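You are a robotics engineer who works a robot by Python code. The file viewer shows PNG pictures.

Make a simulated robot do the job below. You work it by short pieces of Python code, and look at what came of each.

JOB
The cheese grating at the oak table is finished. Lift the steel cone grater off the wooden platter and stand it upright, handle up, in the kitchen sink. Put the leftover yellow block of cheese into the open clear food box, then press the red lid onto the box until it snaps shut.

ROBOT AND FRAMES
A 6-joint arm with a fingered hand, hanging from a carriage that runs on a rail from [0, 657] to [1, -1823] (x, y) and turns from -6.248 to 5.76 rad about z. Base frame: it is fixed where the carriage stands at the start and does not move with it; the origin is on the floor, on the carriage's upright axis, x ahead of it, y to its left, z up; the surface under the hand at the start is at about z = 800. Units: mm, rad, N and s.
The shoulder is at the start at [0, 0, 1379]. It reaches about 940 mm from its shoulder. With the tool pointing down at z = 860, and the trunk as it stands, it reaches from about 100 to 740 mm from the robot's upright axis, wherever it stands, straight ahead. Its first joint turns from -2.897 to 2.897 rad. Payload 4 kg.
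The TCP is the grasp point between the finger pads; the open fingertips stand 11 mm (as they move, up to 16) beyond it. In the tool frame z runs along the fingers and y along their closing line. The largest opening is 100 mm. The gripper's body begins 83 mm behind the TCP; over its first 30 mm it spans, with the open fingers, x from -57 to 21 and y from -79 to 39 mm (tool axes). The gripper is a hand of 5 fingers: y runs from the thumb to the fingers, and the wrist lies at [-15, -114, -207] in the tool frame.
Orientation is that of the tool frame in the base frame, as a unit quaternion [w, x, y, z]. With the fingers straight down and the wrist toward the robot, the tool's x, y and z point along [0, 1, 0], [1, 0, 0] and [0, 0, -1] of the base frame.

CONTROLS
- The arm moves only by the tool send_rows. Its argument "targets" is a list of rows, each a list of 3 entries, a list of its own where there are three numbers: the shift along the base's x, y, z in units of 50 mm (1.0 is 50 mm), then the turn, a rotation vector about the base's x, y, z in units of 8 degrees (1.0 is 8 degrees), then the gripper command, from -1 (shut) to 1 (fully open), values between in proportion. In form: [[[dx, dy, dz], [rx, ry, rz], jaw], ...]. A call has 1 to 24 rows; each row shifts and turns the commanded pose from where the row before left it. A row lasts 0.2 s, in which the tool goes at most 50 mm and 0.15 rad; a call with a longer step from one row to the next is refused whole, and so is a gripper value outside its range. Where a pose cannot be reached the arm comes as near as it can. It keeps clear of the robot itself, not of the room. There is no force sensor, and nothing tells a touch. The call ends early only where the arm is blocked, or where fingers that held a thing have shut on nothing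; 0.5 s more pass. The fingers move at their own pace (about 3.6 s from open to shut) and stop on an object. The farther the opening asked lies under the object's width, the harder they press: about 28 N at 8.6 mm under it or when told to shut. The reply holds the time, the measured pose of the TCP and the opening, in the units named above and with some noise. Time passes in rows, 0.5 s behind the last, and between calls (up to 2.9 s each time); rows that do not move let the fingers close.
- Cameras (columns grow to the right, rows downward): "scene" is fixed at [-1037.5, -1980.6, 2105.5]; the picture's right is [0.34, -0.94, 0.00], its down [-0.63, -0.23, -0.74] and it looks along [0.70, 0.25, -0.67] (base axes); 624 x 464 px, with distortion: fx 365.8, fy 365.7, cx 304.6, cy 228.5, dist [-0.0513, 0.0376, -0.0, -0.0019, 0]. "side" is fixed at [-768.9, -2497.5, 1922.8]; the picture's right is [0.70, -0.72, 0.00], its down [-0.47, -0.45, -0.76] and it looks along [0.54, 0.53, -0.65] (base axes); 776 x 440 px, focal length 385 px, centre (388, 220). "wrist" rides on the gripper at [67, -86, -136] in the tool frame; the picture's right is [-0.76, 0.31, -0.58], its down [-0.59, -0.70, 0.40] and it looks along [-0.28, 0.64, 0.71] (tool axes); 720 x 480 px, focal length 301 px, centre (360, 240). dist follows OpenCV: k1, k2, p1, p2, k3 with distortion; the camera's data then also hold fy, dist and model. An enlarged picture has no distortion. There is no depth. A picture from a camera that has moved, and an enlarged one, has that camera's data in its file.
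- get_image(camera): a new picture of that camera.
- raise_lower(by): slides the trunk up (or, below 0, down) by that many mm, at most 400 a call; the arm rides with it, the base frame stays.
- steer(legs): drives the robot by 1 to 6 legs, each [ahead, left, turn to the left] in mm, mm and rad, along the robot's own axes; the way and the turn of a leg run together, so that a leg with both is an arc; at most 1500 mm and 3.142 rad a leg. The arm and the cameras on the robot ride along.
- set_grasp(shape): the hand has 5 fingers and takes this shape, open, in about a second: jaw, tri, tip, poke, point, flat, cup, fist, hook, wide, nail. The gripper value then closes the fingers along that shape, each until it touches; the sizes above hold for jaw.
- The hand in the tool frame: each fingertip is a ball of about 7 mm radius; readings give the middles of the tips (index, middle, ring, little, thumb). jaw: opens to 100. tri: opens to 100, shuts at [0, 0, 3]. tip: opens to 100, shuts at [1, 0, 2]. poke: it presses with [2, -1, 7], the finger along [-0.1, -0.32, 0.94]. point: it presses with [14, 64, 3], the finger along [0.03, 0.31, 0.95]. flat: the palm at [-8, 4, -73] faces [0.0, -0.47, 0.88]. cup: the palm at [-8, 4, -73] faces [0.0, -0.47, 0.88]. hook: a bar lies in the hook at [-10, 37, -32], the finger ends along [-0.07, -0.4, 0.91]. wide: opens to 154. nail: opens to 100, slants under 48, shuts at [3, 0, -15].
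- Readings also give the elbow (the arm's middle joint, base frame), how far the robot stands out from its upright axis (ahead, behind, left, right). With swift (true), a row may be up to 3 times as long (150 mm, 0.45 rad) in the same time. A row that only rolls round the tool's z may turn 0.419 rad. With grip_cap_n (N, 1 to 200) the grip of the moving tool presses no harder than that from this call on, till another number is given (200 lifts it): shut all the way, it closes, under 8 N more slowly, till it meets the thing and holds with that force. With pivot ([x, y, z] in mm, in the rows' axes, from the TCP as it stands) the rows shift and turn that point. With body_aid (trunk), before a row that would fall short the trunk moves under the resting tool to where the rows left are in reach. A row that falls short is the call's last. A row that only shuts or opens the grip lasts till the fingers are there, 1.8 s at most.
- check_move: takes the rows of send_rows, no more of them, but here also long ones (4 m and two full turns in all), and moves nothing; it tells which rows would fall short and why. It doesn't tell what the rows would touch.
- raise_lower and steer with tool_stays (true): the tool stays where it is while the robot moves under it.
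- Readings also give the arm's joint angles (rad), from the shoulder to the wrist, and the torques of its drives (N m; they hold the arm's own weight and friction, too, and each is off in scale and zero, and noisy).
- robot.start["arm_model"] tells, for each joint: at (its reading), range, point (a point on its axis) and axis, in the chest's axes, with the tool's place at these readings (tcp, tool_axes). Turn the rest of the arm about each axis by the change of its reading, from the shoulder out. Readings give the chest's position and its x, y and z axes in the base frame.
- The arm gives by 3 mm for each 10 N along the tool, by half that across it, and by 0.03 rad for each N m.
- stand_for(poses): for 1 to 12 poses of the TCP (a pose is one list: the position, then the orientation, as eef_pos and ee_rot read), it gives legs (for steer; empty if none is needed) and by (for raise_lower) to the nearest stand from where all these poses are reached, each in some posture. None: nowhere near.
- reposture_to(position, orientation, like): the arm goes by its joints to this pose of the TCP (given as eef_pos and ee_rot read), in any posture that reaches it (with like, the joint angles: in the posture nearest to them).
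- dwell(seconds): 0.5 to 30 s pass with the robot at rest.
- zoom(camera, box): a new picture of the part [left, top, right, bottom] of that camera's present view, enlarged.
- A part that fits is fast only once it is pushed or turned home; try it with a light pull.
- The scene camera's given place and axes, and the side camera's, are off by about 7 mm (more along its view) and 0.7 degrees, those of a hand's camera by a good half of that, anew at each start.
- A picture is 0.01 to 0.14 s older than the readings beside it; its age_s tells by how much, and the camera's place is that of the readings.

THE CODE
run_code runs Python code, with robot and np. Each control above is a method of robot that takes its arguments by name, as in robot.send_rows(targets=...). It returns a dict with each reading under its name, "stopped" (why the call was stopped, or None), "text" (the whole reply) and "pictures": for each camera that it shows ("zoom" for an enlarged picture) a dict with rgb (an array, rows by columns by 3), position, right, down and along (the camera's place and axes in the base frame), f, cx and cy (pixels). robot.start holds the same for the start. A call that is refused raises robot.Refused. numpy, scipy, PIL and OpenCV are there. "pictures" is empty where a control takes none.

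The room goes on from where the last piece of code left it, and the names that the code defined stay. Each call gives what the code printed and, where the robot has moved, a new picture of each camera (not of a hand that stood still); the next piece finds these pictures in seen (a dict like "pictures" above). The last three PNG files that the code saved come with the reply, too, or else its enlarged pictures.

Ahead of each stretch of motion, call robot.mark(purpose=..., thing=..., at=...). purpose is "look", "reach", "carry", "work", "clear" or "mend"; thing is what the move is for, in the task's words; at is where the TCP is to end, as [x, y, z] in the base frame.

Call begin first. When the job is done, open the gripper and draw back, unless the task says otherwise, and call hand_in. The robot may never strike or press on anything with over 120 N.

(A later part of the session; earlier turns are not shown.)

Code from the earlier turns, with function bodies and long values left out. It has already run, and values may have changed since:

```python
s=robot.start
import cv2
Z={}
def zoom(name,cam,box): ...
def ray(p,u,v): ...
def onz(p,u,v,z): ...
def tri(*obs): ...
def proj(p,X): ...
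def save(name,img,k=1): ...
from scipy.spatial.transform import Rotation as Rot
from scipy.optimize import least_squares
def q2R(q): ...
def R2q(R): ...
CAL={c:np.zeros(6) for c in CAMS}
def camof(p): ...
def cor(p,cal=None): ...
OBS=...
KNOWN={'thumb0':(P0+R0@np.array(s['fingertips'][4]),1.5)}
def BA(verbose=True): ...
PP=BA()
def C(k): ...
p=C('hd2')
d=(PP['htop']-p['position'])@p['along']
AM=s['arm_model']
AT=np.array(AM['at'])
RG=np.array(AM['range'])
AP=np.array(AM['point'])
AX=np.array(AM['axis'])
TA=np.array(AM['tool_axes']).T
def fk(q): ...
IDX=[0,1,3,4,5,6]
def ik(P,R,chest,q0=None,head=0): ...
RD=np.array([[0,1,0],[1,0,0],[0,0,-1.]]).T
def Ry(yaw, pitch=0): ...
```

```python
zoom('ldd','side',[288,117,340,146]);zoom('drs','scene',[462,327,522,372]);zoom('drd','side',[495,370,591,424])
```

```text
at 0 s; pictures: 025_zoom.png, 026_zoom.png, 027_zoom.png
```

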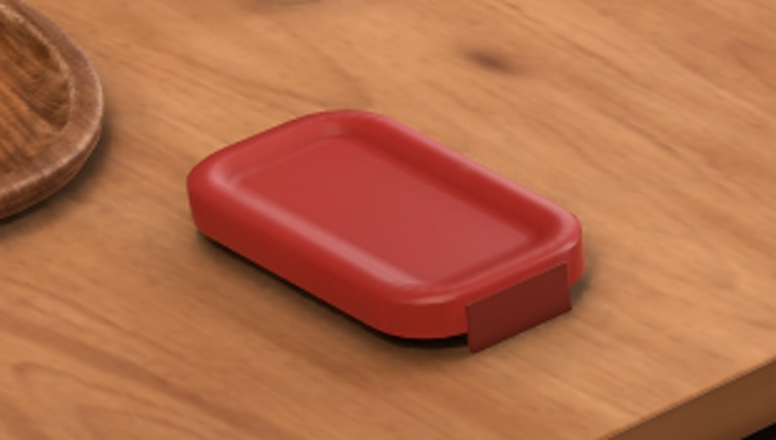

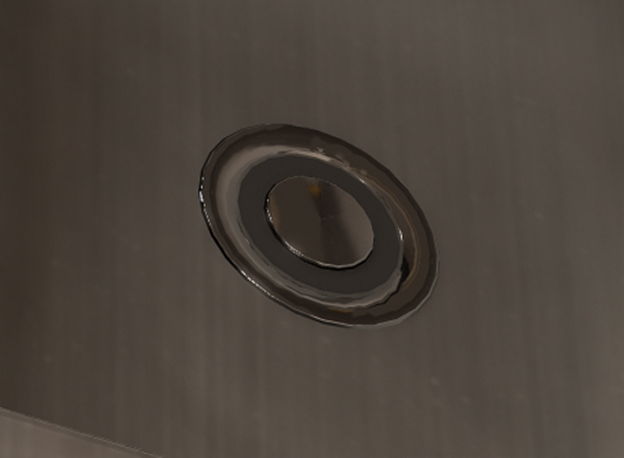

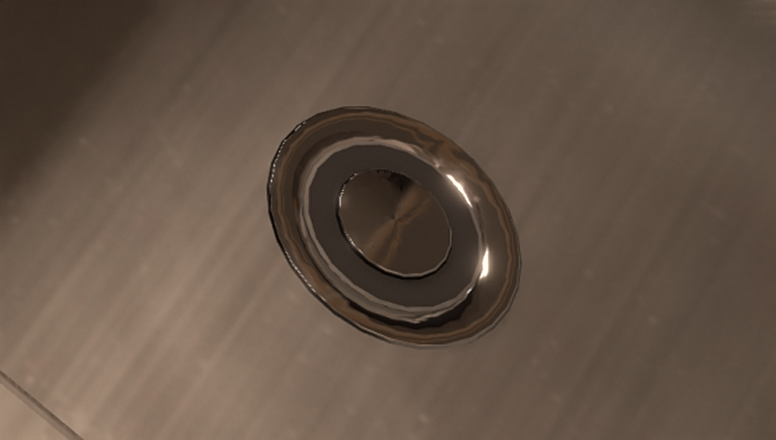

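```python
def rr(cx,cy,ang,w,l,r,z,n=10):
    pts=[]
    for i,(sx,sy) in enumerate([(1,1),(-1,1),(-1,-1),(1,-1)]):
        for a in np.linspace(0,np.pi/2,n)+i*np.pi/2:
            pts.append([sx*(w/2-r)+r*np.cos(a),sy*(l/2-r)+r*np.sin(a),0])
    return Rot.from_euler('z',ang,degrees=True).apply(pts)+[cx,cy,z]
def sd_rr(X,cx,cy,ang,w,l,r):
    Y=Rot.from_euler('z',-ang,degrees=True).apply(np.atleast_2d(X)-[cx,cy,0])[:,:2]
    q=np.abs(Y)-[w/2-r,l/2-r]
    return np.linalg.norm(np.maximum(q,0),axis=1)+np.minimum(q.max(1),0)-r
def fit_rr(obs,x0,fix={}):
    fr=[i for i in range(7) if i not in fix]
    def full(x):
        y=np.array(x0,float);y[fr]=x
        for i,v in fix.items(): y[i]=v
        return y
    rays=[ray(C(k),u,v) for k,pts in obs.items() for u,v in pts]
    O=np.array([a for a,b in rays]);D=np.array([b for a,b in rays])
    def f(x):
        y=full(x);X=O+D*((y[6]-O[:,2])/D[:,2])[:,None]
        return sd_rr(X,*y[:6])
    o=least_squares(f,np.array(x0,float)[fr],loss='soft_l1');return full(o.x),o.fun.round(1)
def draw(k,curves,name=None,sc=1,col=(0,255,0)):
    p=C(k);im=cv2.resize(p['rgb'],None,fx=sc,fy=sc,interpolation=cv2.INTER_CUBIC).copy()
    for c in curves:
        uv=proj(p,c)*sc
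        if len(uv)==1: cv2.circle(im,tuple(int(a*16) for a in uv[0]),48,col,1,cv2.LINE_AA,4)
        else: cv2.polylines(im,[(uv*16).astype(np.int32)],True,col,1,cv2.LINE_AA,4)
    if name: save(name,im)
    return im
RIM={'bxs':[(102,165),(112,148),(160,116),(210,90),(245,83),(290,91),(380,120),(460,146),(484,162),(488,180)],'bxd':[(212,143),(225,125),(280,105),(335,91),(370,90),(405,102),(470,146),(520,182),(531,198)],'w0':[(315,112),(282,125),(258,185),(235,280),(225,335),(240,395),(280,440),(360,140),(450,218),(545,305),(582,365),(590,430)]}
BOX,e=fit_rr(RIM,[620,-410,0,100,150,22,865]);print(BOX,e)
BB,e=fit_rr({'bxs':[(173,288),(260,322),(350,353),(400,355),(440,337),(492,296)],'bxd':[(256,264),(320,318),(380,358),(420,358),(480,341),(519,322)],'w0':[(175,165),(152,225),(135,305),(148,362),(210,422),(270,473)]},[620,-410,0,80,130,20,803],{6:803});print(BB,e)
LID,e=fit_rr({'lds':[(103,255),(120,270),(200,292),(300,314),(370,329),(420,329),(460,316)],'ldd':[(194,225),(210,239),(290,286),(370,330),(410,339),(455,336),(582,272)]},[427,-717,0,105,155,25,806],{6:806});print(LID,e)
LID2,e=fit_rr({'lds':[(89,210),(98,190),(140,150),(180,120),(230,105),(280,111),(400,135),(500,158),(532,176),(539,200),(420,297),(380,295),(250,267),(130,239)],'ldd':[(187,182),(200,160),(260,134),(320,112),(360,110),(400,123),(480,163),(560,203),(581,225),(420,304),(380,294),(280,243)]},[427,-717,0,105,155,25,822]);print(LID2,e)
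save('a',np.vstack([np.hstack([draw('bxs',[rr(*BOX),rr(*BB)])[:440],draw('bxd',[rr(*BOX),rr(*BB)])]),np.hstack([draw('lds',[rr(*LID2)])[:440],draw('ldd',[rr(*LID2)])])]))
draw('w0',[rr(*BOX),rr(*BB)],'b');
print(tri((C('drs'),319.5,226),(C('drd'),394.5,227)),onz(C('drs'),199,195,742),onz(C('drs'),440,258,742))
```

```text
[ 571.864 -438.143   -8.002   88.814  160.229  -29.743  860.506] [-6.   0.3  1.1 -2.5 -1.8  2.1  1.7  1.2 -3.9 -0.  -2.5 -2.   2.   0.4
 -4.2  1.8  1.4  0.1 -4.4 -2.8 -2.   1.6  1.2 -0.2 -0.   2.8  0.3  0.6
 -0.5 -3.1  4.5]
[ 571.941 -439.168   -7.638   73.937  139.219   23.033  803.   ] [-0.4 -0.8 -0.   0.4  0.8  0.9  0.6 -0.5  0.2 -1.3 -1.  -0.2 -0.5  0.4
 -0.  -0.2  0.3  1.2]
[ 430.016 -709.081   -0.249   99.531  170.963   34.073  806.   ] [-0.2 -0.3  0.5 -0.1 -0.6  0.3  0.6  0.6 -0.6  0.5  0.2 -0.2 -0.7 -0. ]
[ 427.641 -713.592    0.209   96.155  170.516   28.617  824.936] [ 0.5  0.3  0.1 -1.2 -0.2 -0.2  0.8 -0.2 -1.5  0.1  1.2 -0.6 -0.2 -0.9
  0.1  0.3 -0.4 -0.   0.2 -0.1  0.6  1.3 -0.6  0.5 -0.9  0.7]
(array([  -56.886, -2462.622,   742.658]), [0.7, 0.7]) [  -58.656 -2416.372   742.   ] [  -56.4   -2508.742   742.   ]
at 0 s; pictures: a.png, b.png
```

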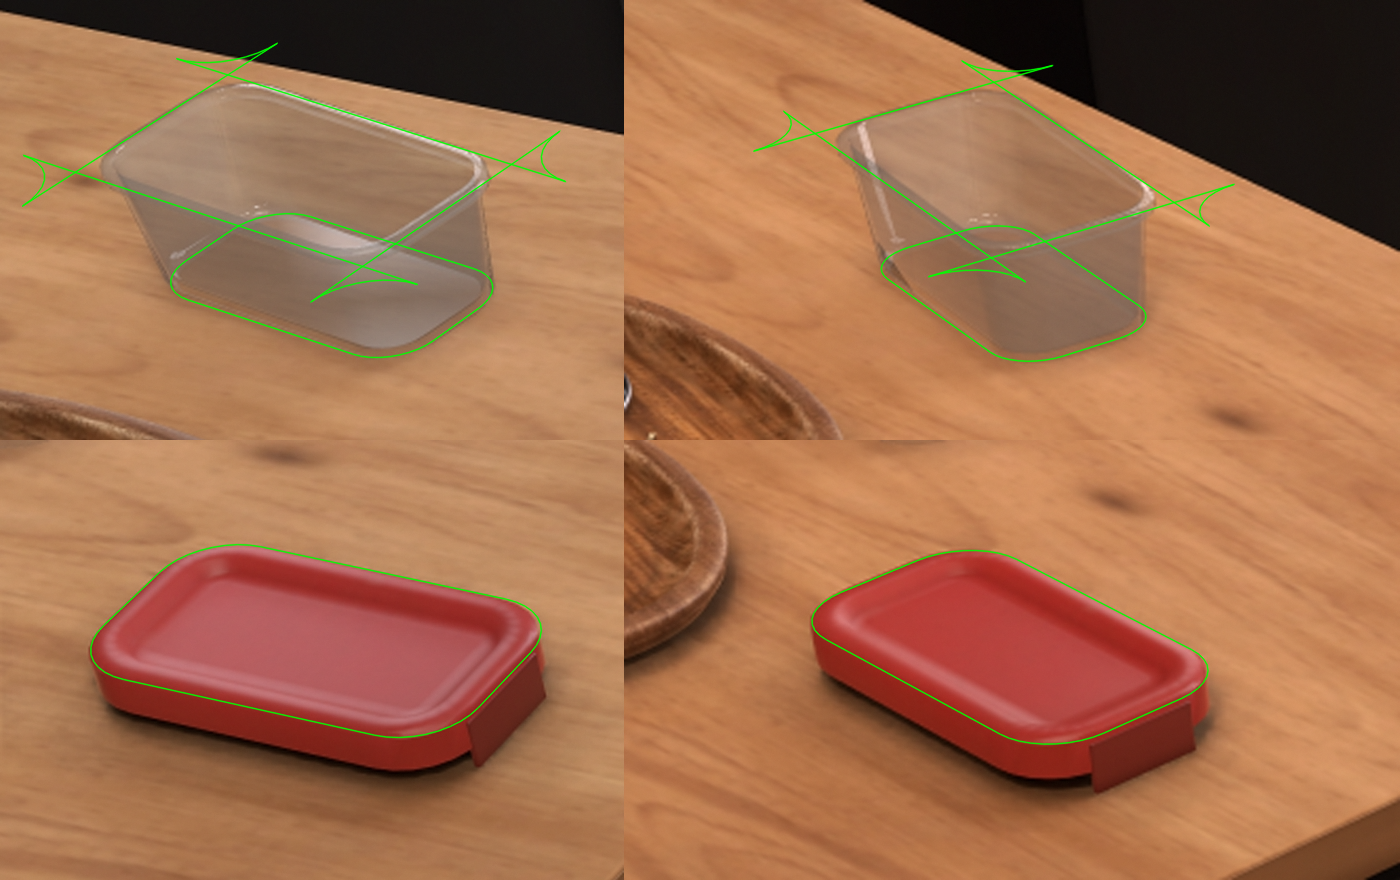

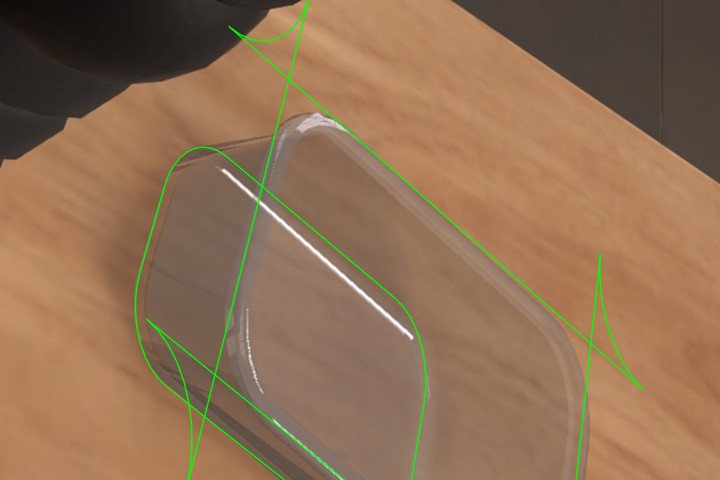

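```python
BOX,e=fit_rr(RIM,[572,-439,-8,92,163,25,861]);print(BOX,e)
def Ro(yaw,pitch=0,lean=0):
    # lean>0: wrist moves toward tool +x (index side)
    return Rot.from_euler('z',yaw,degrees=True).as_matrix()@Rot.from_euler('x',-lean,degrees=True).as_matrix()@Rot.from_euler('y',-pitch,degrees=True).as_matrix()@RD
print(Ro(82,0,20))
def marg(q): return np.minimum(q-RG[:,0],RG[:,1]-q)[IDX].min()
for lean in (0,10,20):
  for cy in (-650,-700,-750,-800,-850):
    for h in (1300,1379,1450):
        ch=np.array([0,cy,h]);out=[]
        for P,R in [([56,-292,823],Ro(103,0,lean)),([572,-439,827],Ro(82,0,lean)),([572,-439,915],Ro(82,0,lean)),([429,-711,815],Ro(0)),([572,-439,860],Ro(-8)),([572,-439,920],Ro(-8))]:
            q,e,pts=ik(P,R,ch);out.append(round(marg(q),2) if e<0.5 else -round(e))
        print(lean,cy,h,np.array(out))
```

```text
[ 570.746 -439.401   -8.762   92.602  165.71    28.926  860.677] [-1.4 -0.9 -0.4 -0.1  0.9  0.3  0.6  0.7 -1.  -0.3 -1.9 -1.6  0.3  0.7
  0.9 -0.   0.4 -0.4  0.4 -1.1  0.1  0.5 -0.1  2.8  2.5  0.7 -1.3 -0.4
 -0.8  0.4  0.1]
[[-0.931  0.139  0.339]
 [ 0.131  0.99  -0.048]
 [-0.342  0.    -0.94 ]]
0 -650 1300 [-12.     0.15 -19.     0.36   0.23 -11.  ]
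0 -650 1379 [0.33 0.19 0.12 0.73 0.63 0.34]
0 -650 1450 [  0.7  -21.     0.36   0.95   0.86   0.68]
0 -700 1300 [-11.     0.26  -7.     0.5    0.25  -5.  ]
0 -700 1379 [ 0.48 -3.    0.23  0.7   0.6   0.34]
0 -700 1450 [  0.8  -26.     0.25   0.92   0.83   0.64]
0 -750 1300 [-1.    0.4   0.09  0.5   0.3   0.04]
0 -750 1379 [ 0.61 -9.    0.36  0.7   0.61  0.38]
0 -750 1450 [  0.88 -33.    -4.     0.92   0.62   0.65]
0 -800 1300 [0.21 0.28 0.25 0.37 0.37 0.15]
0 -800 1379 [  0.73 -17.     0.34   0.73   0.65   0.45]
0 -800 1450 [  0.95 -43.   -12.     0.95  -4.     0.63]
0 -850 1300 [ 0.45 -8.    0.38  0.13  0.49  0.29]
0 -850 1379 [  0.85 -29.    -6.     0.78  -1.     0.56]
0 -850 1450 [  1.02 -56.   -24.     1.   -26.    -5.  ]
10 -650 1300 [  0.01   0.16 -26.     0.36   0.23 -11.  ]
10 -650 1379 [0.53 0.46 0.13 0.73 0.63 0.34]
10 -650 1450 [0.75 0.19 0.4  0.95 0.86 0.68]
10 -700 1300 [ 0.28  0.28 -7.    0.5   0.25 -5.  ]
10 -700 1379 [0.64 0.57 0.25 0.7  0.6  0.34]
10 -700 1450 [ 0.86 -4.    0.51  0.92  0.83  0.64]
10 -750 1300 [0.58 0.42 0.09 0.5  0.3  0.04]
10 -750 1379 [0.77 0.61 0.39 0.7  0.61 0.38]
10 -750 1450 [  0.99 -12.     0.63   0.92   0.62   0.65]
10 -800 1300 [0.72 0.57 0.26 0.37 0.37 0.15]
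10 -800 1379 [0.91 0.41 0.54 0.73 0.65 0.45]
10 -800 1450 [  1.14 -23.     0.54   0.95  -4.     0.63]
10 -850 1300 [0.76 0.62 0.45 0.13 0.49 0.29]
10 -850 1379 [ 0.98 -8.    0.65  0.78 -1.    0.56]
10 -850 1450 [  1.2 -37.   -2.    1.  -26.   -5. ]
20 -650 1300 [  0.29   0.28 -10.     0.36   0.23 -11.  ]
20 -650 1379 [0.51 0.57 0.25 0.73 0.63 0.34]
20 -650 1450 [0.74 0.71 0.51 0.95 0.86 0.68]
20 -700 1300 [ 0.41  0.42  0.05  0.5   0.25 -5.  ]
20 -700 1379 [0.62 0.69 0.39 0.7  0.6  0.34]
20 -700 1450 [0.85 0.63 0.64 0.92 0.83 0.64]
20 -750 1300 [0.55 0.58 0.21 0.5  0.3  0.04]
20 -750 1379 [0.75 0.81 0.54 0.7  0.61 0.38]
20 -750 1450 [0.97 0.48 0.77 0.92 0.62 0.65]
20 -800 1300 [0.7  0.73 0.41 0.37 0.37 0.15]
20 -800 1379 [0.89 0.78 0.71 0.73 0.65 0.45]
20 -800 1450 [ 1.13 -5.    0.85  0.95 -4.    0.63]
20 -850 1300 [0.82 0.89 0.62 0.13 0.49 0.29]
20 -850 1379 [ 1.04  0.57  0.87  0.78 -1.    0.56]
20 -850 1450 [  1.22 -21.     0.67   1.   -26.    -5.  ]
at 0 s; pictures: none, as the robot has not moved
```

```python
from scipy.spatial.transform import Slerp
from scipy.interpolate import PchipInterpolator
ST={'P':np.array([535.5,-13.3,1146.1]),'R':RD.copy(),'w':100.,'max':100.,'last':s}
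def mkrows(way,vmax=40,wmax=0.11,nmin=2,ease=True):
    # way: list of (P,R,w); smooth path through them from the commanded pose
    Ps=np.array([ST['P']]+[np.array(a,float) for a,b,c in way]);Rs=Rot.from_matrix([ST['R']]+[b for a,b,c in way]);Ws=np.array([ST['w']]+[c for a,b,c in way],float)
    d=np.maximum(np.linalg.norm(np.diff(Ps,axis=0),axis=1)/vmax,(Rs[1:]*Rs[:-1].inv()).magnitude()/wmax)+1e-3
    t=np.r_[0,np.cumsum(d)];fp=PchipInterpolator(t,Ps);fr=Slerp(t,Rs)
    n=max(nmin,int(np.ceil(t[-1]+(1.6 if ease else 0)-0.01)))
    while True:
        v=np.ones(n)
        if ease and n>=3:
            v[0]=v[-1]=0.42
            if n>=5: v[1]=v[-2]=0.78
        tt=np.minimum(np.r_[0,np.cumsum(v)]/v.sum()*t[-1],t[-1])
        P=fp(tt);R=fr(tt);W=np.interp(tt,t,Ws)
        dP=np.diff(P,axis=0);dR=(R[1:]*R[:-1].inv()).as_rotvec()
        if np.linalg.norm(dP,axis=1).max()<49.5 and np.linalg.norm(dR,axis=1).max()<0.148: break
        n+=1
    rows=[[(a/50).tolist(),(np.degrees(b)/8).tolist(),float(np.clip(2*w/ST['max']-1,-1,1))] for a,b,w in zip(dP,dR,W[1:])]
    return rows,P,R
def show(r):
    ST['last']=r
    print({k:r.get(k) for k in ['stopped','time_s','eef_pos','ee_rot','grip_width','fingertips','joint angles','joint torques','elbow','chest position','robot x, y, heading']})
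    print('cmd',ST['P'].round(1),'err',(np.array(r['eef_pos'])-ST['P']).round(1),'rot err deg',np.degrees(Rot.from_matrix(q2R(r['ee_rot'])@ST['R'].T).as_rotvec()).round(2))
def go(way,extra=0,kw={},**k):
    rows,P,R=mkrows(way,**k)
    rows+= [[[0,0,0],[0,0,0],rows[-1][2]]]*extra
    r=robot.send_rows(targets=rows,**kw)
    ST['P']=np.array(way[-1][0],float);ST['R']=way[-1][1];ST['w']=way[-1][2]
    print(len(rows),'rows');show(r);return r
def chk(way,**k):
    rows,P,R=mkrows(way,**k);print(len(rows),'rows:',robot.check_move(targets=rows)['text'])
    q=np.array(ST['last']['joint angles']);ch=np.array(ST['last']['chest position']);m=[]
    for p,r in zip(P,R.as_matrix()):
        q2,e,pts=ik(p,r,ch,q);m.append((marg(q2),e,np.abs(q2-q).max(),pts[3][2]));q=q2
    m=np.array(m);print('margin',m[:,0].min().round(2),'err',m[:,1].max().round(1),'dq',m[:,2].max().round(2),'elbow z',m[:,3].min().round(0),'q',q)
    return m[:,1].max()<1
def pol(r,a,z,c=(0,0)): return [c[0]+r*np.cos(np.radians(a)),c[1]+r*np.sin(np.radians(a)),z]
Rg=Ro(-48);H=np.array([346.,-382,1085])+Rg[:,0]*2
way=[(pol(532,-17,1143),Ro(-16),90),(pol(524,-33,1126),Ro(-32),80),(H,Rg,70)]
if chk(way):
    robot.mark(purpose='reach',thing='steel cone grater',at=[347,-381,1018])
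    r=go(way)
```

```text
13 rows: every row is in reach
fingertips at the last pose, as now bent (base frame): [[389.0, -417.0, 1085.0], [377.0, -430.0, 1081.0], [365.0, -441.0, 1085.0], [351.0, -448.0, 1106.0], [309.0, -337.0, 1082.0]]
margin 0.02 err 0.0 dq 0.07 elbow z 1050.0 q [ 0.858  0.391  0.     2.115  0.042 -1.861 -0.056]
13 rows
{'stopped': None, 'time_s': 3.1, 'eef_pos': [347.1, -381.9, 1085.0], 'ee_rot': [-0.001, 0.934, 0.358, 0.002], 'grip_width': 69.1, 'fingertips': [[6.0, 41.1, 4.0], [-11.5, 41.2, 4.1], [-27.2, 43.4, -1.2], [-43.1, 43.1, -16.4], [0.0, -42.0, 2.9]], 'joint angles': [0.86, 0.393, 0.0, 2.114, 0.061, -1.862, -0.072], 'joint torques': [-0.01, 10.27, 2.56, 6.24, 0.21, 1.35, 0.15], 'elbow': [115.3, -133.8, 1051.8], 'chest position': [0.2, -0.5, 1379.1], 'robot x, y, heading': [1.8, 1.0, 0.003]}
cmd [ 347.5 -380.7 1085. ] err [-0.4 -1.2  0. ] rot err deg [ 0.19 -0.17 -0.06]
at 3 s; pictures: scene, wrist, side
```

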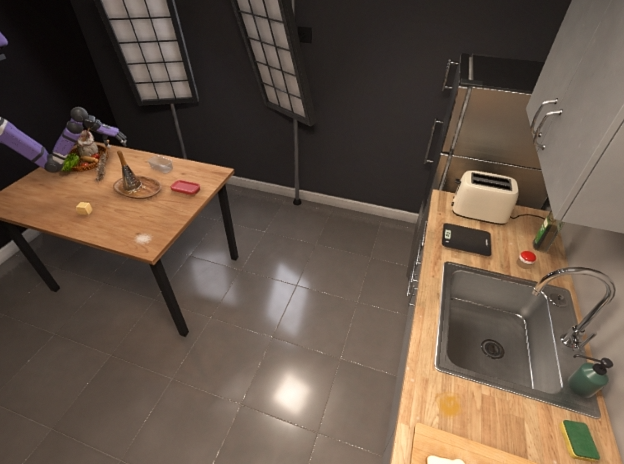

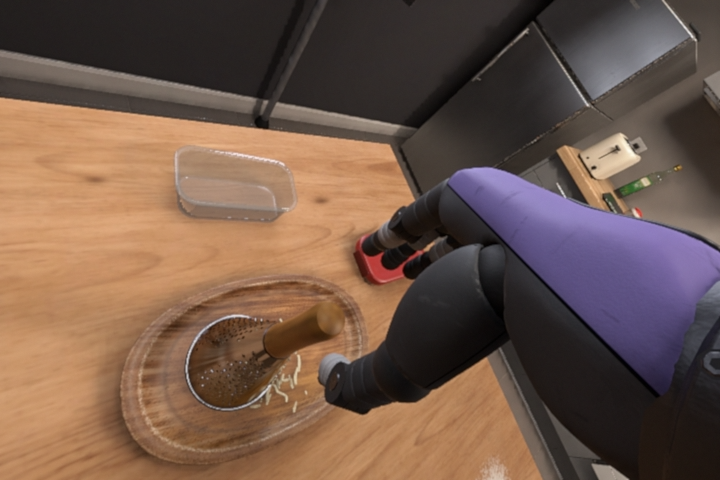

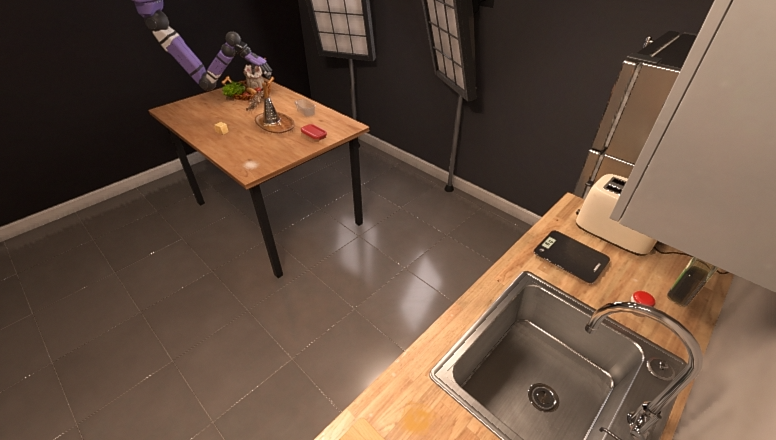

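```python
Z['W1']=seen['wrist'];r1=r
zoom('w1g','wrist',[170,290,365,420]);zoom('w1b','wrist',[160,125,340,245]);zoom('h1d','side',[235,55,301,92]);zoom('h1s','scene',[90,118,146,160]);zoom('w1l','wrist',[290,125,530,285])
def circ(c,rad,z,n=40): a=np.linspace(0,2*np.pi,n);return np.c_[c[0]+rad*np.cos(a),c[1]+rad*np.sin(a),np.full(n,z)]
def tips(r): return np.array(r['eef_pos'])+np.array(r['fingertips'])@q2R(r['ee_rot']).T
g=(346,-382);cv=[circ(g,55,811),circ(g,13,1043),circ(g,15,953)]+[t[None] for t in tips(r)]
draw('w1g',cv,'a');draw('w1b',[rr(*BOX),rr(*BB)],'b');save('c',np.hstack([draw('h1s',cv)[:440],draw('h1d',cv)]))
```

```text
at 3 s; pictures: a.png, b.png, c.png
```

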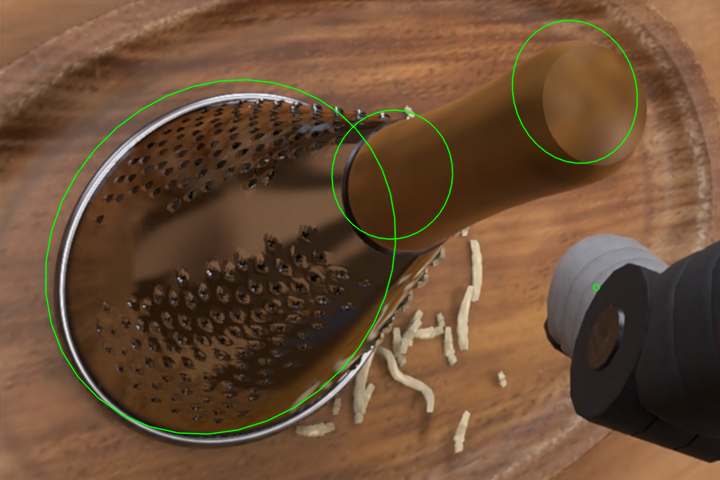

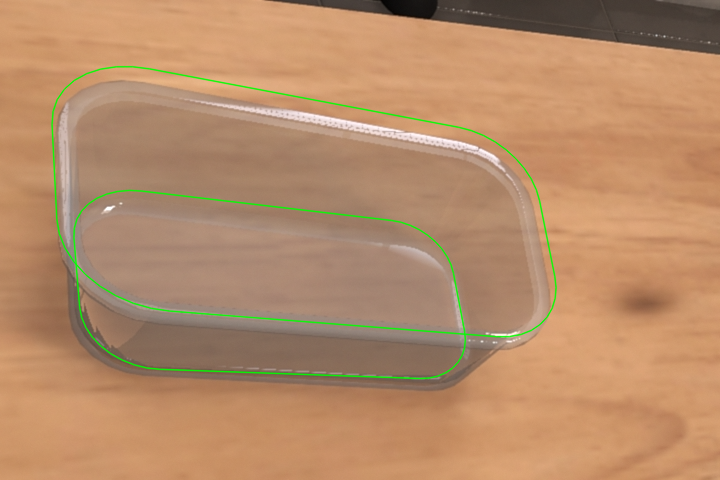

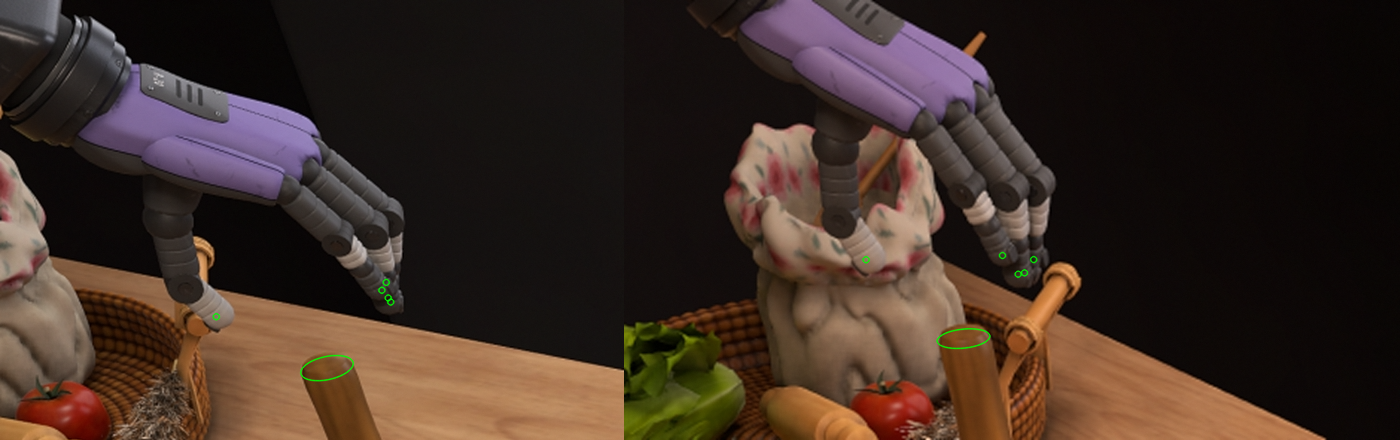

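```python
OBS['htop'].append(('w1g',590,102));OBS['hbase'].append(('w1g',405,187));OBS['tknot'].append(('w1b',643,302))
OBS['thumb1']=[('h1s',219,318),('h1d',244,261)];KNOWN['thumb1']=(tips(r1)[4],1.5)
OBS['tc2'].append(('W1',390.5,143))
PP=BA(False);print(CAL)
for n in ['htop','hbase','tknot','tc2','drain','knot','thumb1']:print(n,PP[n])
def fitcirc(obs,x0):
    rays=[ray(C(k),u,v) for k,pts in obs.items() for u,v in pts]
    O=np.array([a for a,b in rays]);D=np.array([b for a,b in rays])
    f=lambda x:np.linalg.norm((O+D*((x[2]-O[:,2])/D[:,2])[:,None])[:,:2]-x[:2],axis=1)-x[3]
    o=least_squares(f,x0);return o.x,o.fun.round(1)
GB={'w1g':[(62,290),(85,195),(150,128),(245,97),(85,370),(140,421),(215,440),(290,418),(355,368)],'gs':[(182,335),(323,310),(240,362),(300,341)],'gd':[(296,312),(430,300),(355,337),(405,325)]}
print(fitcirc(GB,[346,-382,811,55]))
save('a',Z['w1l']['rgb'])
```

```text
{'scene': array([ 3.268, -2.753,  1.871,  0.079,  0.281,  0.432]), 'side': array([-5.393,  1.98 , -1.5  , -0.178,  0.096,  0.24 ]), 'wrist': array([-2.365, -1.91 , -1.598,  0.077, -0.229, -0.107])}
htop [ 345.619 -381.397 1045.453]
hbase [ 344.489 -381.714  954.68 ]
tknot [ 563.11  -600.941  801.02 ]
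tc2 [ 719.151 -885.44   800.857]
drain [  -57.993 -2460.414   742.692]
knot [  108.242 -2167.737   910.299]
thumb1 [ 318.902 -350.86  1081.61 ]
(array([ 344.265, -382.75 ,  810.884,   53.466]), array([ 0. ,  0.5, -0.5, -1.1, -0.1, -0.2,  0.4, -0.3,  0.3,  0.7, -0. ,
        0.6, -0.7, -0.9,  1.7, -0.1, -0.1]))
at 3 s; pictures: a.png
```

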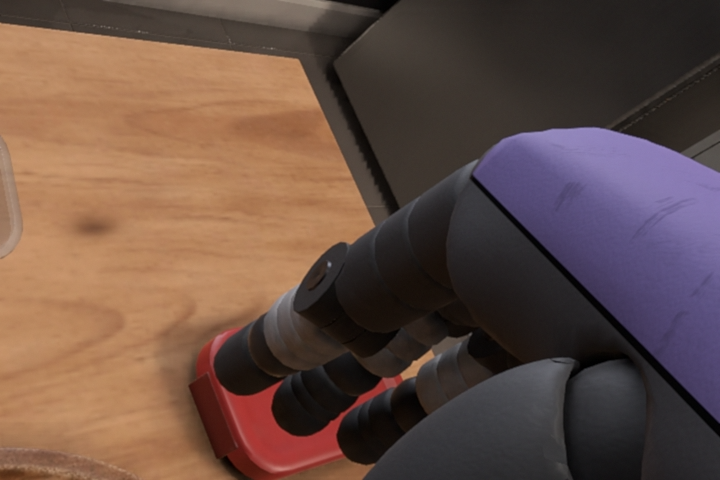

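```python
G=np.array([345.,-382,1014])+Rg[:,0]*2.2+[0.3,0.7,0]
robot.mark(purpose='reach',thing='steel cone grater',at=G.round(0).tolist())
r=go([(G,Rg,46)],vmax=22)
def grip(w,n=1,**kw):
    r=robot.send_rows(targets=[[[0,0,0],[0,0,0],float(np.clip(2*w/ST['max']-1,-1,1))]]*n,**kw);ST['w']=w;show(r);return r
if r['stopped'] is None:
    r=grip(0)
    zoom('g2d','side',[225,62,335,135]);zoom('g2w','wrist',[220,200,520,440])
```

```text
5 rows
{'stopped': None, 'time_s': 4.6, 'eef_pos': [347.3, -380.1, 1012.9], 'ee_rot': [-0.001, 0.934, 0.358, 0.002], 'grip_width': 46.9, 'fingertips': [[6.1, 28.6, 4.9], [-10.8, 29.0, 4.3], [-26.8, 31.7, 0.0], [-42.5, 32.8, -12.4], [0.6, -29.4, 3.2]], 'joint angles': [0.846, 0.26, 0.0, 2.042, 0.11, -1.656, -0.113], 'joint torques': [0.1, 9.43, 2.24, 7.15, 0.12, 1.13, 0.18], 'elbow': [86.1, -97.7, 1027.5], 'chest position': [0.1, -0.5, 1379.1], 'robot x, y, heading': [1.8, 1.0, 0.003]}
cmd [ 346.9 -379.8 1014. ] err [ 0.4 -0.3 -1.1] rot err deg [ 0.19 -0.17 -0.06]
{'stopped': None, 'time_s': 6.5, 'eef_pos': [347.2, -380.0, 1012.7], 'ee_rot': [-0.001, 0.934, 0.358, 0.002], 'grip_width': 14.1, 'fingertips': [[4.5, 11.6, 2.2], [-11.4, 15.9, 3.9], [-27.2, 9.1, 0.2], [-42.9, 10.4, -11.8], [1.7, -16.8, 1.9]], 'joint angles': [0.846, 0.258, 0.0, 2.042, 0.11, -1.655, -0.113], 'joint torques': [0.57, 9.5, 2.57, 7.79, 0.2, 1.22, 0.22], 'elbow': [86.1, -97.7, 1027.5], 'chest position': [0.1, -0.5, 1379.1], 'robot x, y, heading': [1.8, 1.0, 0.003]}
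cmd [ 346.9 -379.8 1014. ] err [ 0.3 -0.2 -1.3] rot err deg [ 0.19 -0.17 -0.06]
at 7 s; pictures: scene, wrist, side, 038_zoom.png, 039_zoom.png
```

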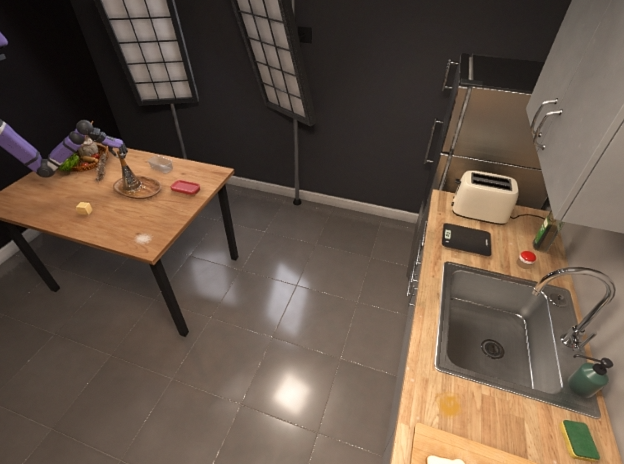

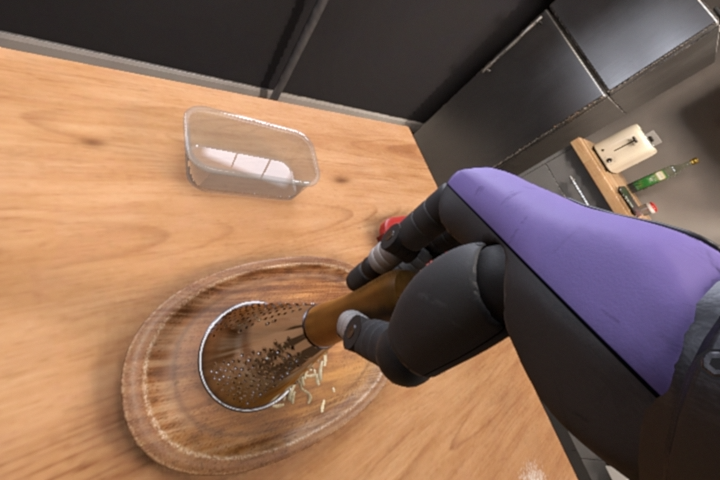

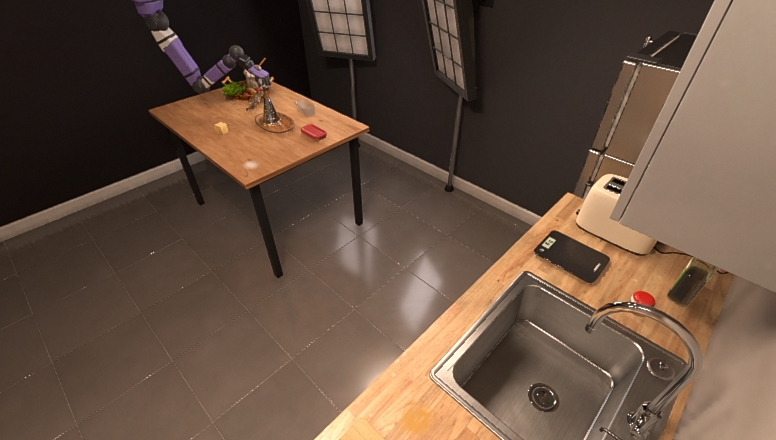

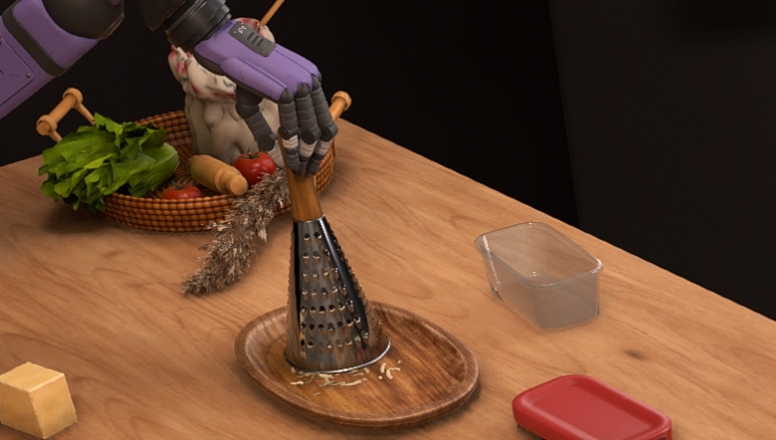

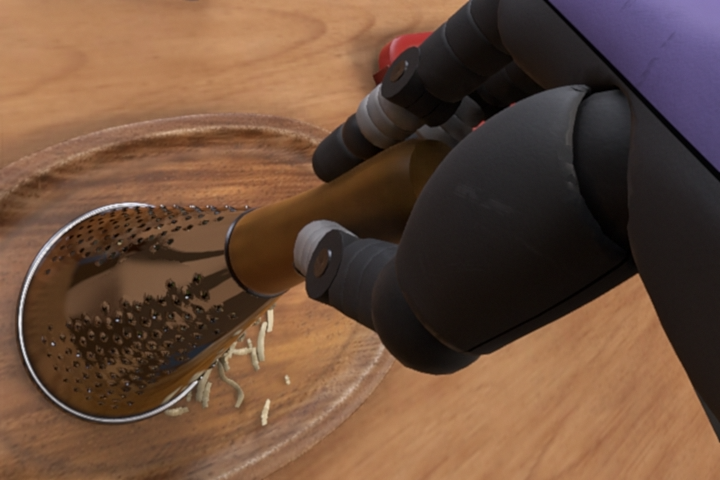

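```python
r2=r;Z['W2']=seen['wrist']
zoom('w2b','wrist',[170,90,350,210])
g=(344.5,-382.5);cv=[circ(g,53.5,811),circ(g,13,1043),circ(g,15.5,953)]+[t[None] for t in tips(r)]
draw('g2w',cv,'a')
print('faucet top',tri((C('ks'),505,68),(C('kd'),560,135)),'base',tri((C('ks'),490,228),(C('kd'),525,392)))
print('cabinet corner',tri((C('S'),556,219),(C('D'),613,218)))
zoom('cbs','scene',[440,0,624,260]);zoom('cbd','side',[520,0,776,300])
save('b',Z['cbs']['rgb']);save('c',Z['cbd']['rgb'])
```

```text
faucet top (array([  -27.784, -2547.577,  1237.791]), [3.4, 3.4]) base (array([  -74.728, -2649.947,   942.076]), [0.4, 0.4])
cabinet corner (array([  -49.622, -2411.221,  1427.535]), [0.9, 0.9])
at 7 s; pictures: a.png, b.png, c.png
```

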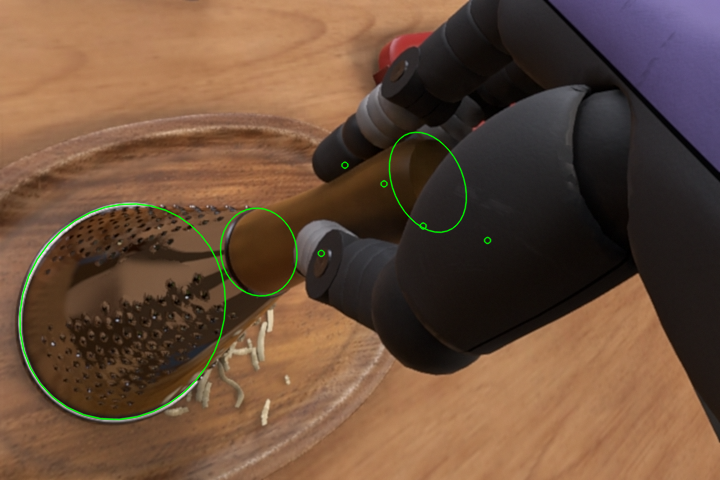

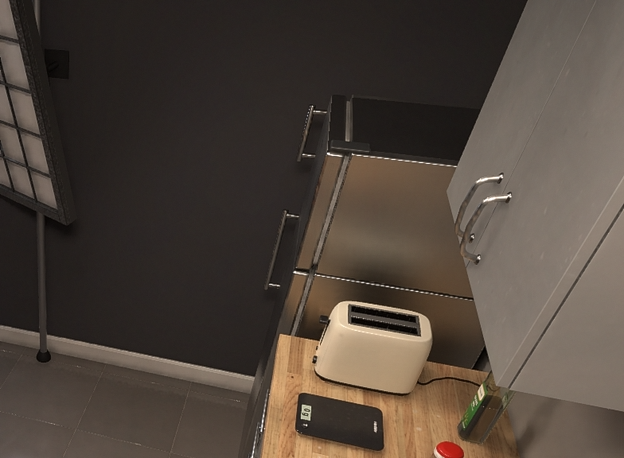

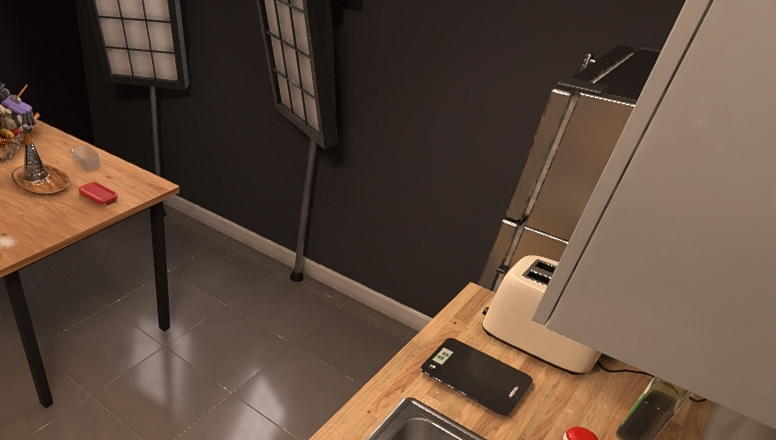

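```python
for k,pts in {'ks':[(222,132),(300,150),(380,171),(396,210),(409,335)],'kd':[(275,164),(370,222),(465,285),(245,175),(132,312),(472,330),(415,430)]}.items():
    for u,v in pts: print(k,u,v,onz(C(k),u,v,745).round(0))
Rs=Ro(-85);T=np.array([45.,-537,1158])
way=[(ST['P']+[2,-3,45],Rg,0),(pol(526,-56,1115),Ro(-56),0),(pol(536,-70,1148),Ro(-70),0),(T,Rs,0)]
ok=chk(way,vmax=30,wmax=0.08)
if ok:
    robot.mark(purpose='carry',thing='steel cone grater',at=[45,-2360,946])
    r=go(way,vmax=30,wmax=0.08)
    zoom('g3w','wrist',[180,200,480,440]);zoom('g3d','side',[150,40,330,160])
```

```text
ks 222 132 [  154. -2289.   745.]
ks 300 150 [  158. -2438.   745.]
ks 380 171 [  157. -2584.   745.]
ks 396 210 [   73. -2604.   745.]
ks 409 335 [ -177. -2600.   745.]
kd 275 164 [  154. -2285.   745.]
kd 370 222 [  160. -2435.   745.]
kd 465 285 [  157. -2572.   745.]
kd 245 175 [  104. -2262.   745.]
kd 132 312 [ -194. -2264.   745.]
kd 472 330 [  100. -2603.   745.]
kd 415 430 [  -75. -2600.   745.]
16 rows: every row is in reach
fingertips at the last pose, as now bent (base frame): [[53.0, -547.0, 1155.0], [34.0, -554.0, 1154.0], [19.0, -547.0, 1158.0], [3.0, -550.0, 1169.0], [44.0, -521.0, 1156.0]]
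margin 0.0 err 0.9 dq 0.06 elbow z 1030.0 q [ 1.515  0.591  0.     2.065  0.045 -2.007 -0.066]
16 rows
{'stopped': 'stopped in row 7: the held thing left the tool; the commanded pose is now the measured one', 'time_s': 8.9, 'eef_pos': [285.7, -443.9, 1120.3], 'ee_rot': [0.002, 0.959, 0.282, 0.002], 'grip_width': 0.0, 'fingertips': [[6.3, 6.0, 2.4], [-11.2, 3.7, 3.9], [-26.3, 4.5, 0.1], [-42.9, 6.4, -12.1], [0.1, -6.0, 2.9]], 'joint angles': [1.026, 0.485, 0.0, 2.094, 0.045, -1.932, -0.065], 'joint torques': [0.16, 11.62, 2.35, 5.79, 0.23, 1.03, 0.13], 'elbow': [107.7, -178.5, 1068.8], 'chest position': [0.0, -0.7, 1379.1], 'robot x, y, heading': [1.8, 1.0, 0.003]}
cmd [  45. -537. 1158.] err [240.7  93.1 -37.7] rot err deg [-0.22 -0.24 27.77]
at 11 s; pictures: scene, wrist, side, 046_zoom.png, 047_zoom.png
```

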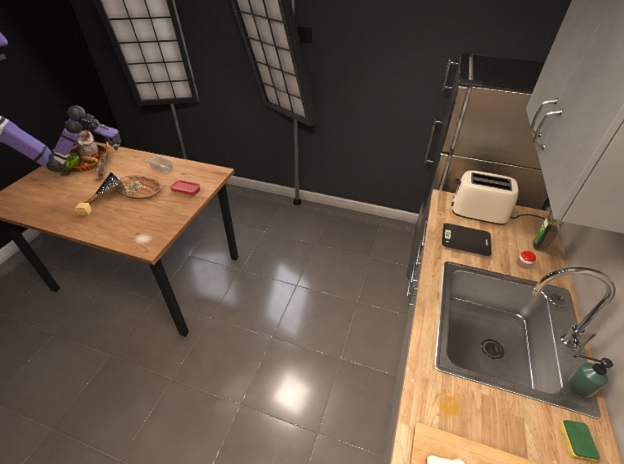

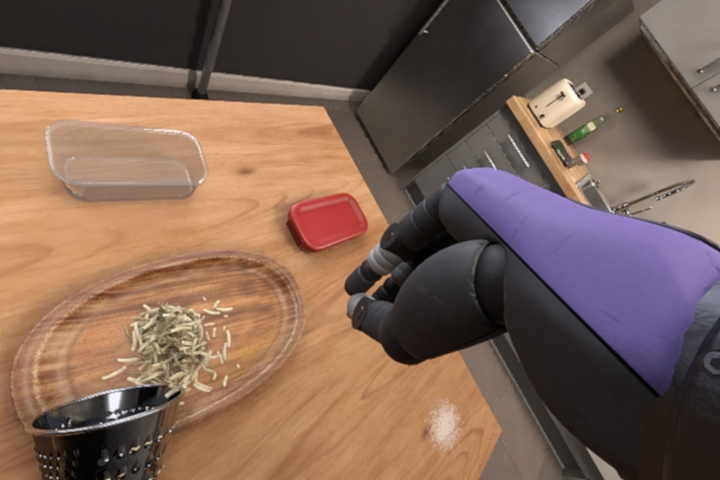

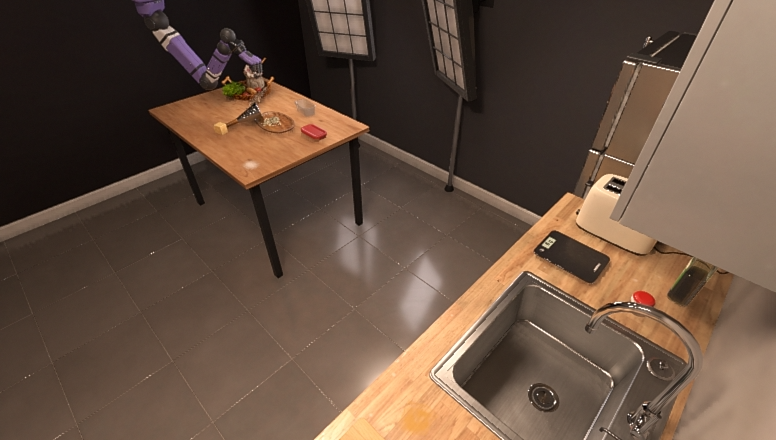

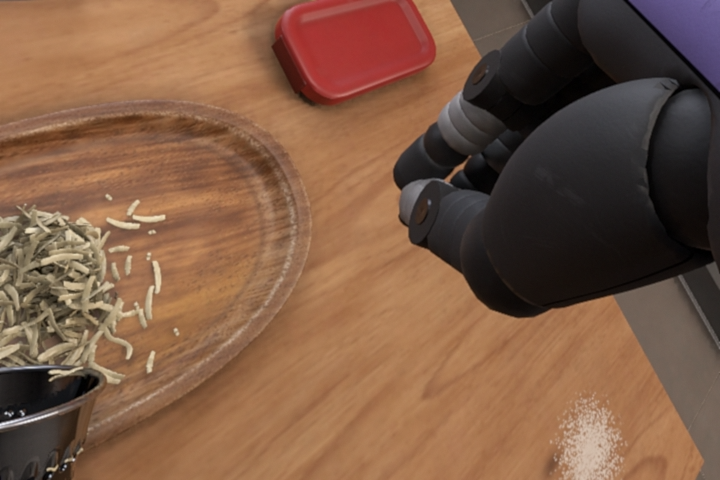

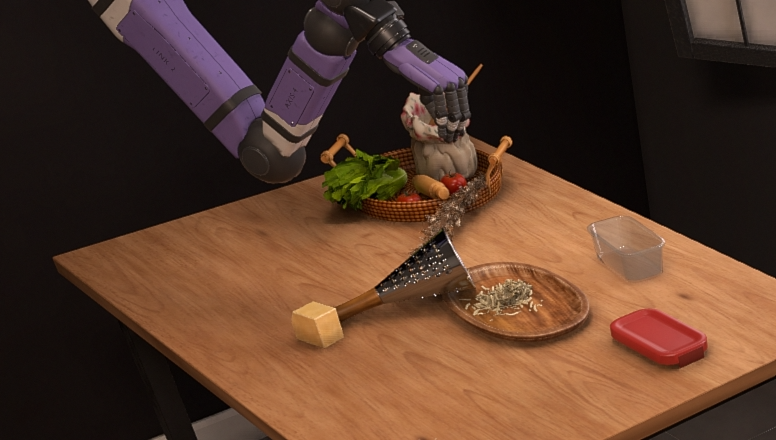

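```python
r3=r;Z['W3']=seen['wrist']
def sync(r): ST['P']=np.array(r['eef_pos'],float);ST['R']=q2R(r['ee_rot'])
sync(r)
zoom('w3b','wrist',[35,95,230,225]);zoom('w3l','wrist',[225,150,390,260])
zoom('f1s','scene',[70,158,150,218]);zoom('f1d','side',[205,88,299,141]);zoom('f1w','wrist',[0,280,300,480])
```

```text
at 11 s; pictures: 051_zoom.png, 052_zoom.png, 053_zoom.png
```

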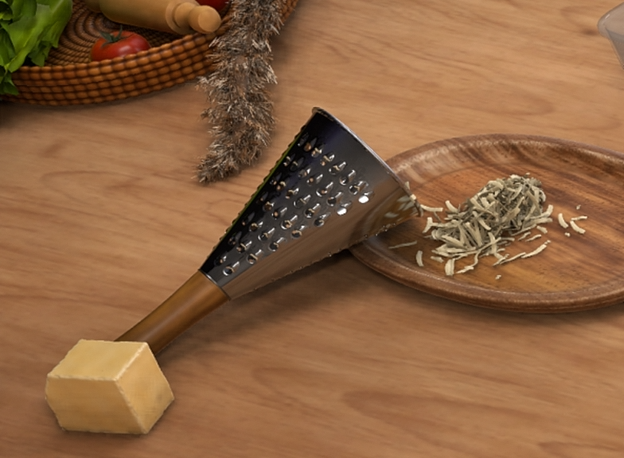

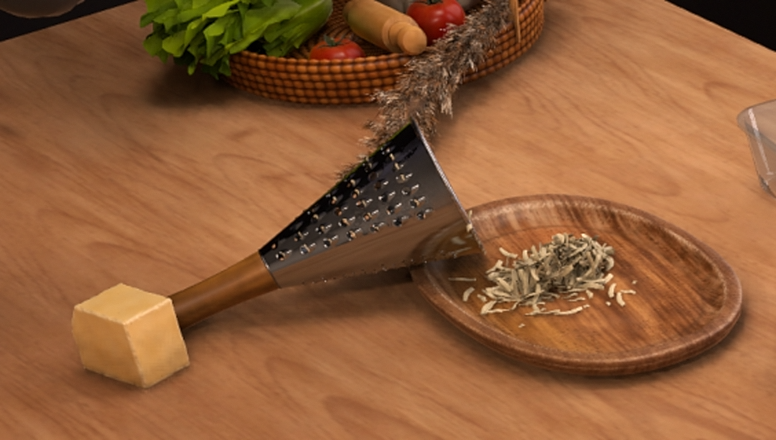

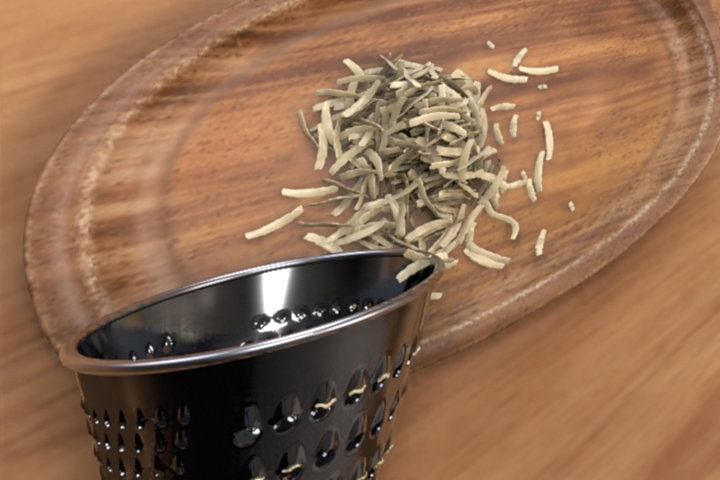

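```python
def frame(a):
    a=a/np.linalg.norm(a);u=np.cross(a,[0.01,1,0.02]);u/=np.linalg.norm(u);return a,u,np.cross(a,u)
def ring(B,a,h,rad,n=200):
    a,u,v=frame(a);t=np.linspace(0,2*np.pi,n);return B+h*a+rad*(np.outer(np.cos(t),u)+np.outer(np.sin(t),v))
def dpoly(uv,pt):
    A=uv[:-1];D=uv[1:]-A;t=np.clip(((pt-A)*D).sum(1)/np.maximum((D*D).sum(1),1e-9),0,1);return np.linalg.norm(A+t[:,None]*D-pt,axis=1).min()
def fitgr(ringobs,axobs,B0,a0):
    a0,u0,v0=frame(np.array(a0,float));cc={k:C(k) for k in list(ringobs)+[o[0] for o in axobs]}
    def un(x):
        a=a0+x[3]*u0+x[4]*v0;return x[:3],a/np.linalg.norm(a)
    def f(x):
        B,a=un(x);r=[]
        for k,pts in ringobs.items():
            p=cc[k];sc=((B-p['position'])@p['along'])/p['f'];uv=proj(p,ring(B,a,0,53.5))
            r+=[dpoly(uv,np.array(q))*sc for q in pts]
        for k,h,u,v in axobs:
            p=cc[k];X=B+h*a;sc=((X-p['position'])@p['along'])/p['f'];r+=list((proj(p,X)[0]-[u,v])*sc*2)
        return np.array(r)
    o=least_squares(f,np.r_[B0,0,0],x_scale=[1,1,1,.01,.01]);return (*un(o.x),o.fun.round(1))
B,A,e=fitgr({'f1w':[(68,355),(100,326),(180,289),(280,264),(380,252),(438,262),(410,295),(330,326),(230,354),(120,367)],'f1s':[(316,110),(360,143),(400,183),(419,210)],'f1d':[(415,122),(445,178),(470,223),(481,252)]},[('f1s',143,215,286),('f1d',143,268,270)],[310,-300,870],[-1,0,-.25])
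print(B,A,e,'neck',B+143*A,'end',B+235*A,'head',np.degrees(np.arctan2(-A[1],-A[0])),'slope',np.degrees(np.arcsin(-A[2])))
def gcur(B,A): return [ring(B,A,0,53.5),ring(B,A,143,15.5),ring(B,A,190,12.5),ring(B,A,232,13)]
save('a',np.hstack([draw('f1s',gcur(B,A))[:440],draw('f1d',gcur(B,A))]));draw('f1w',gcur(B,A),'b')
zoom('cs2','scene',[64,193,104,223]);zoom('cd2','side',[197,114,247,142]);save('c',np.hstack([draw('cs2',gcur(B,A))[:440],draw('cd2',gcur(B,A))]))
```

```text
[ 300.461 -332.716  869.977] [-0.905  0.346 -0.248] [ 0.1  0.3  1.8  2.   1.9  1.6  1.3  1.7  0.6  0.6  2.1  0.2  1.1  0.3
  2.   1.7  2.7  0.2  2.4 -3.3  5.  -1.8] neck [ 171.074 -283.22   834.505] end [  87.832 -251.376  811.684] head -20.93405127524794 slope 14.362564686011735
at 11 s; pictures: a.png, b.png, c.png
```

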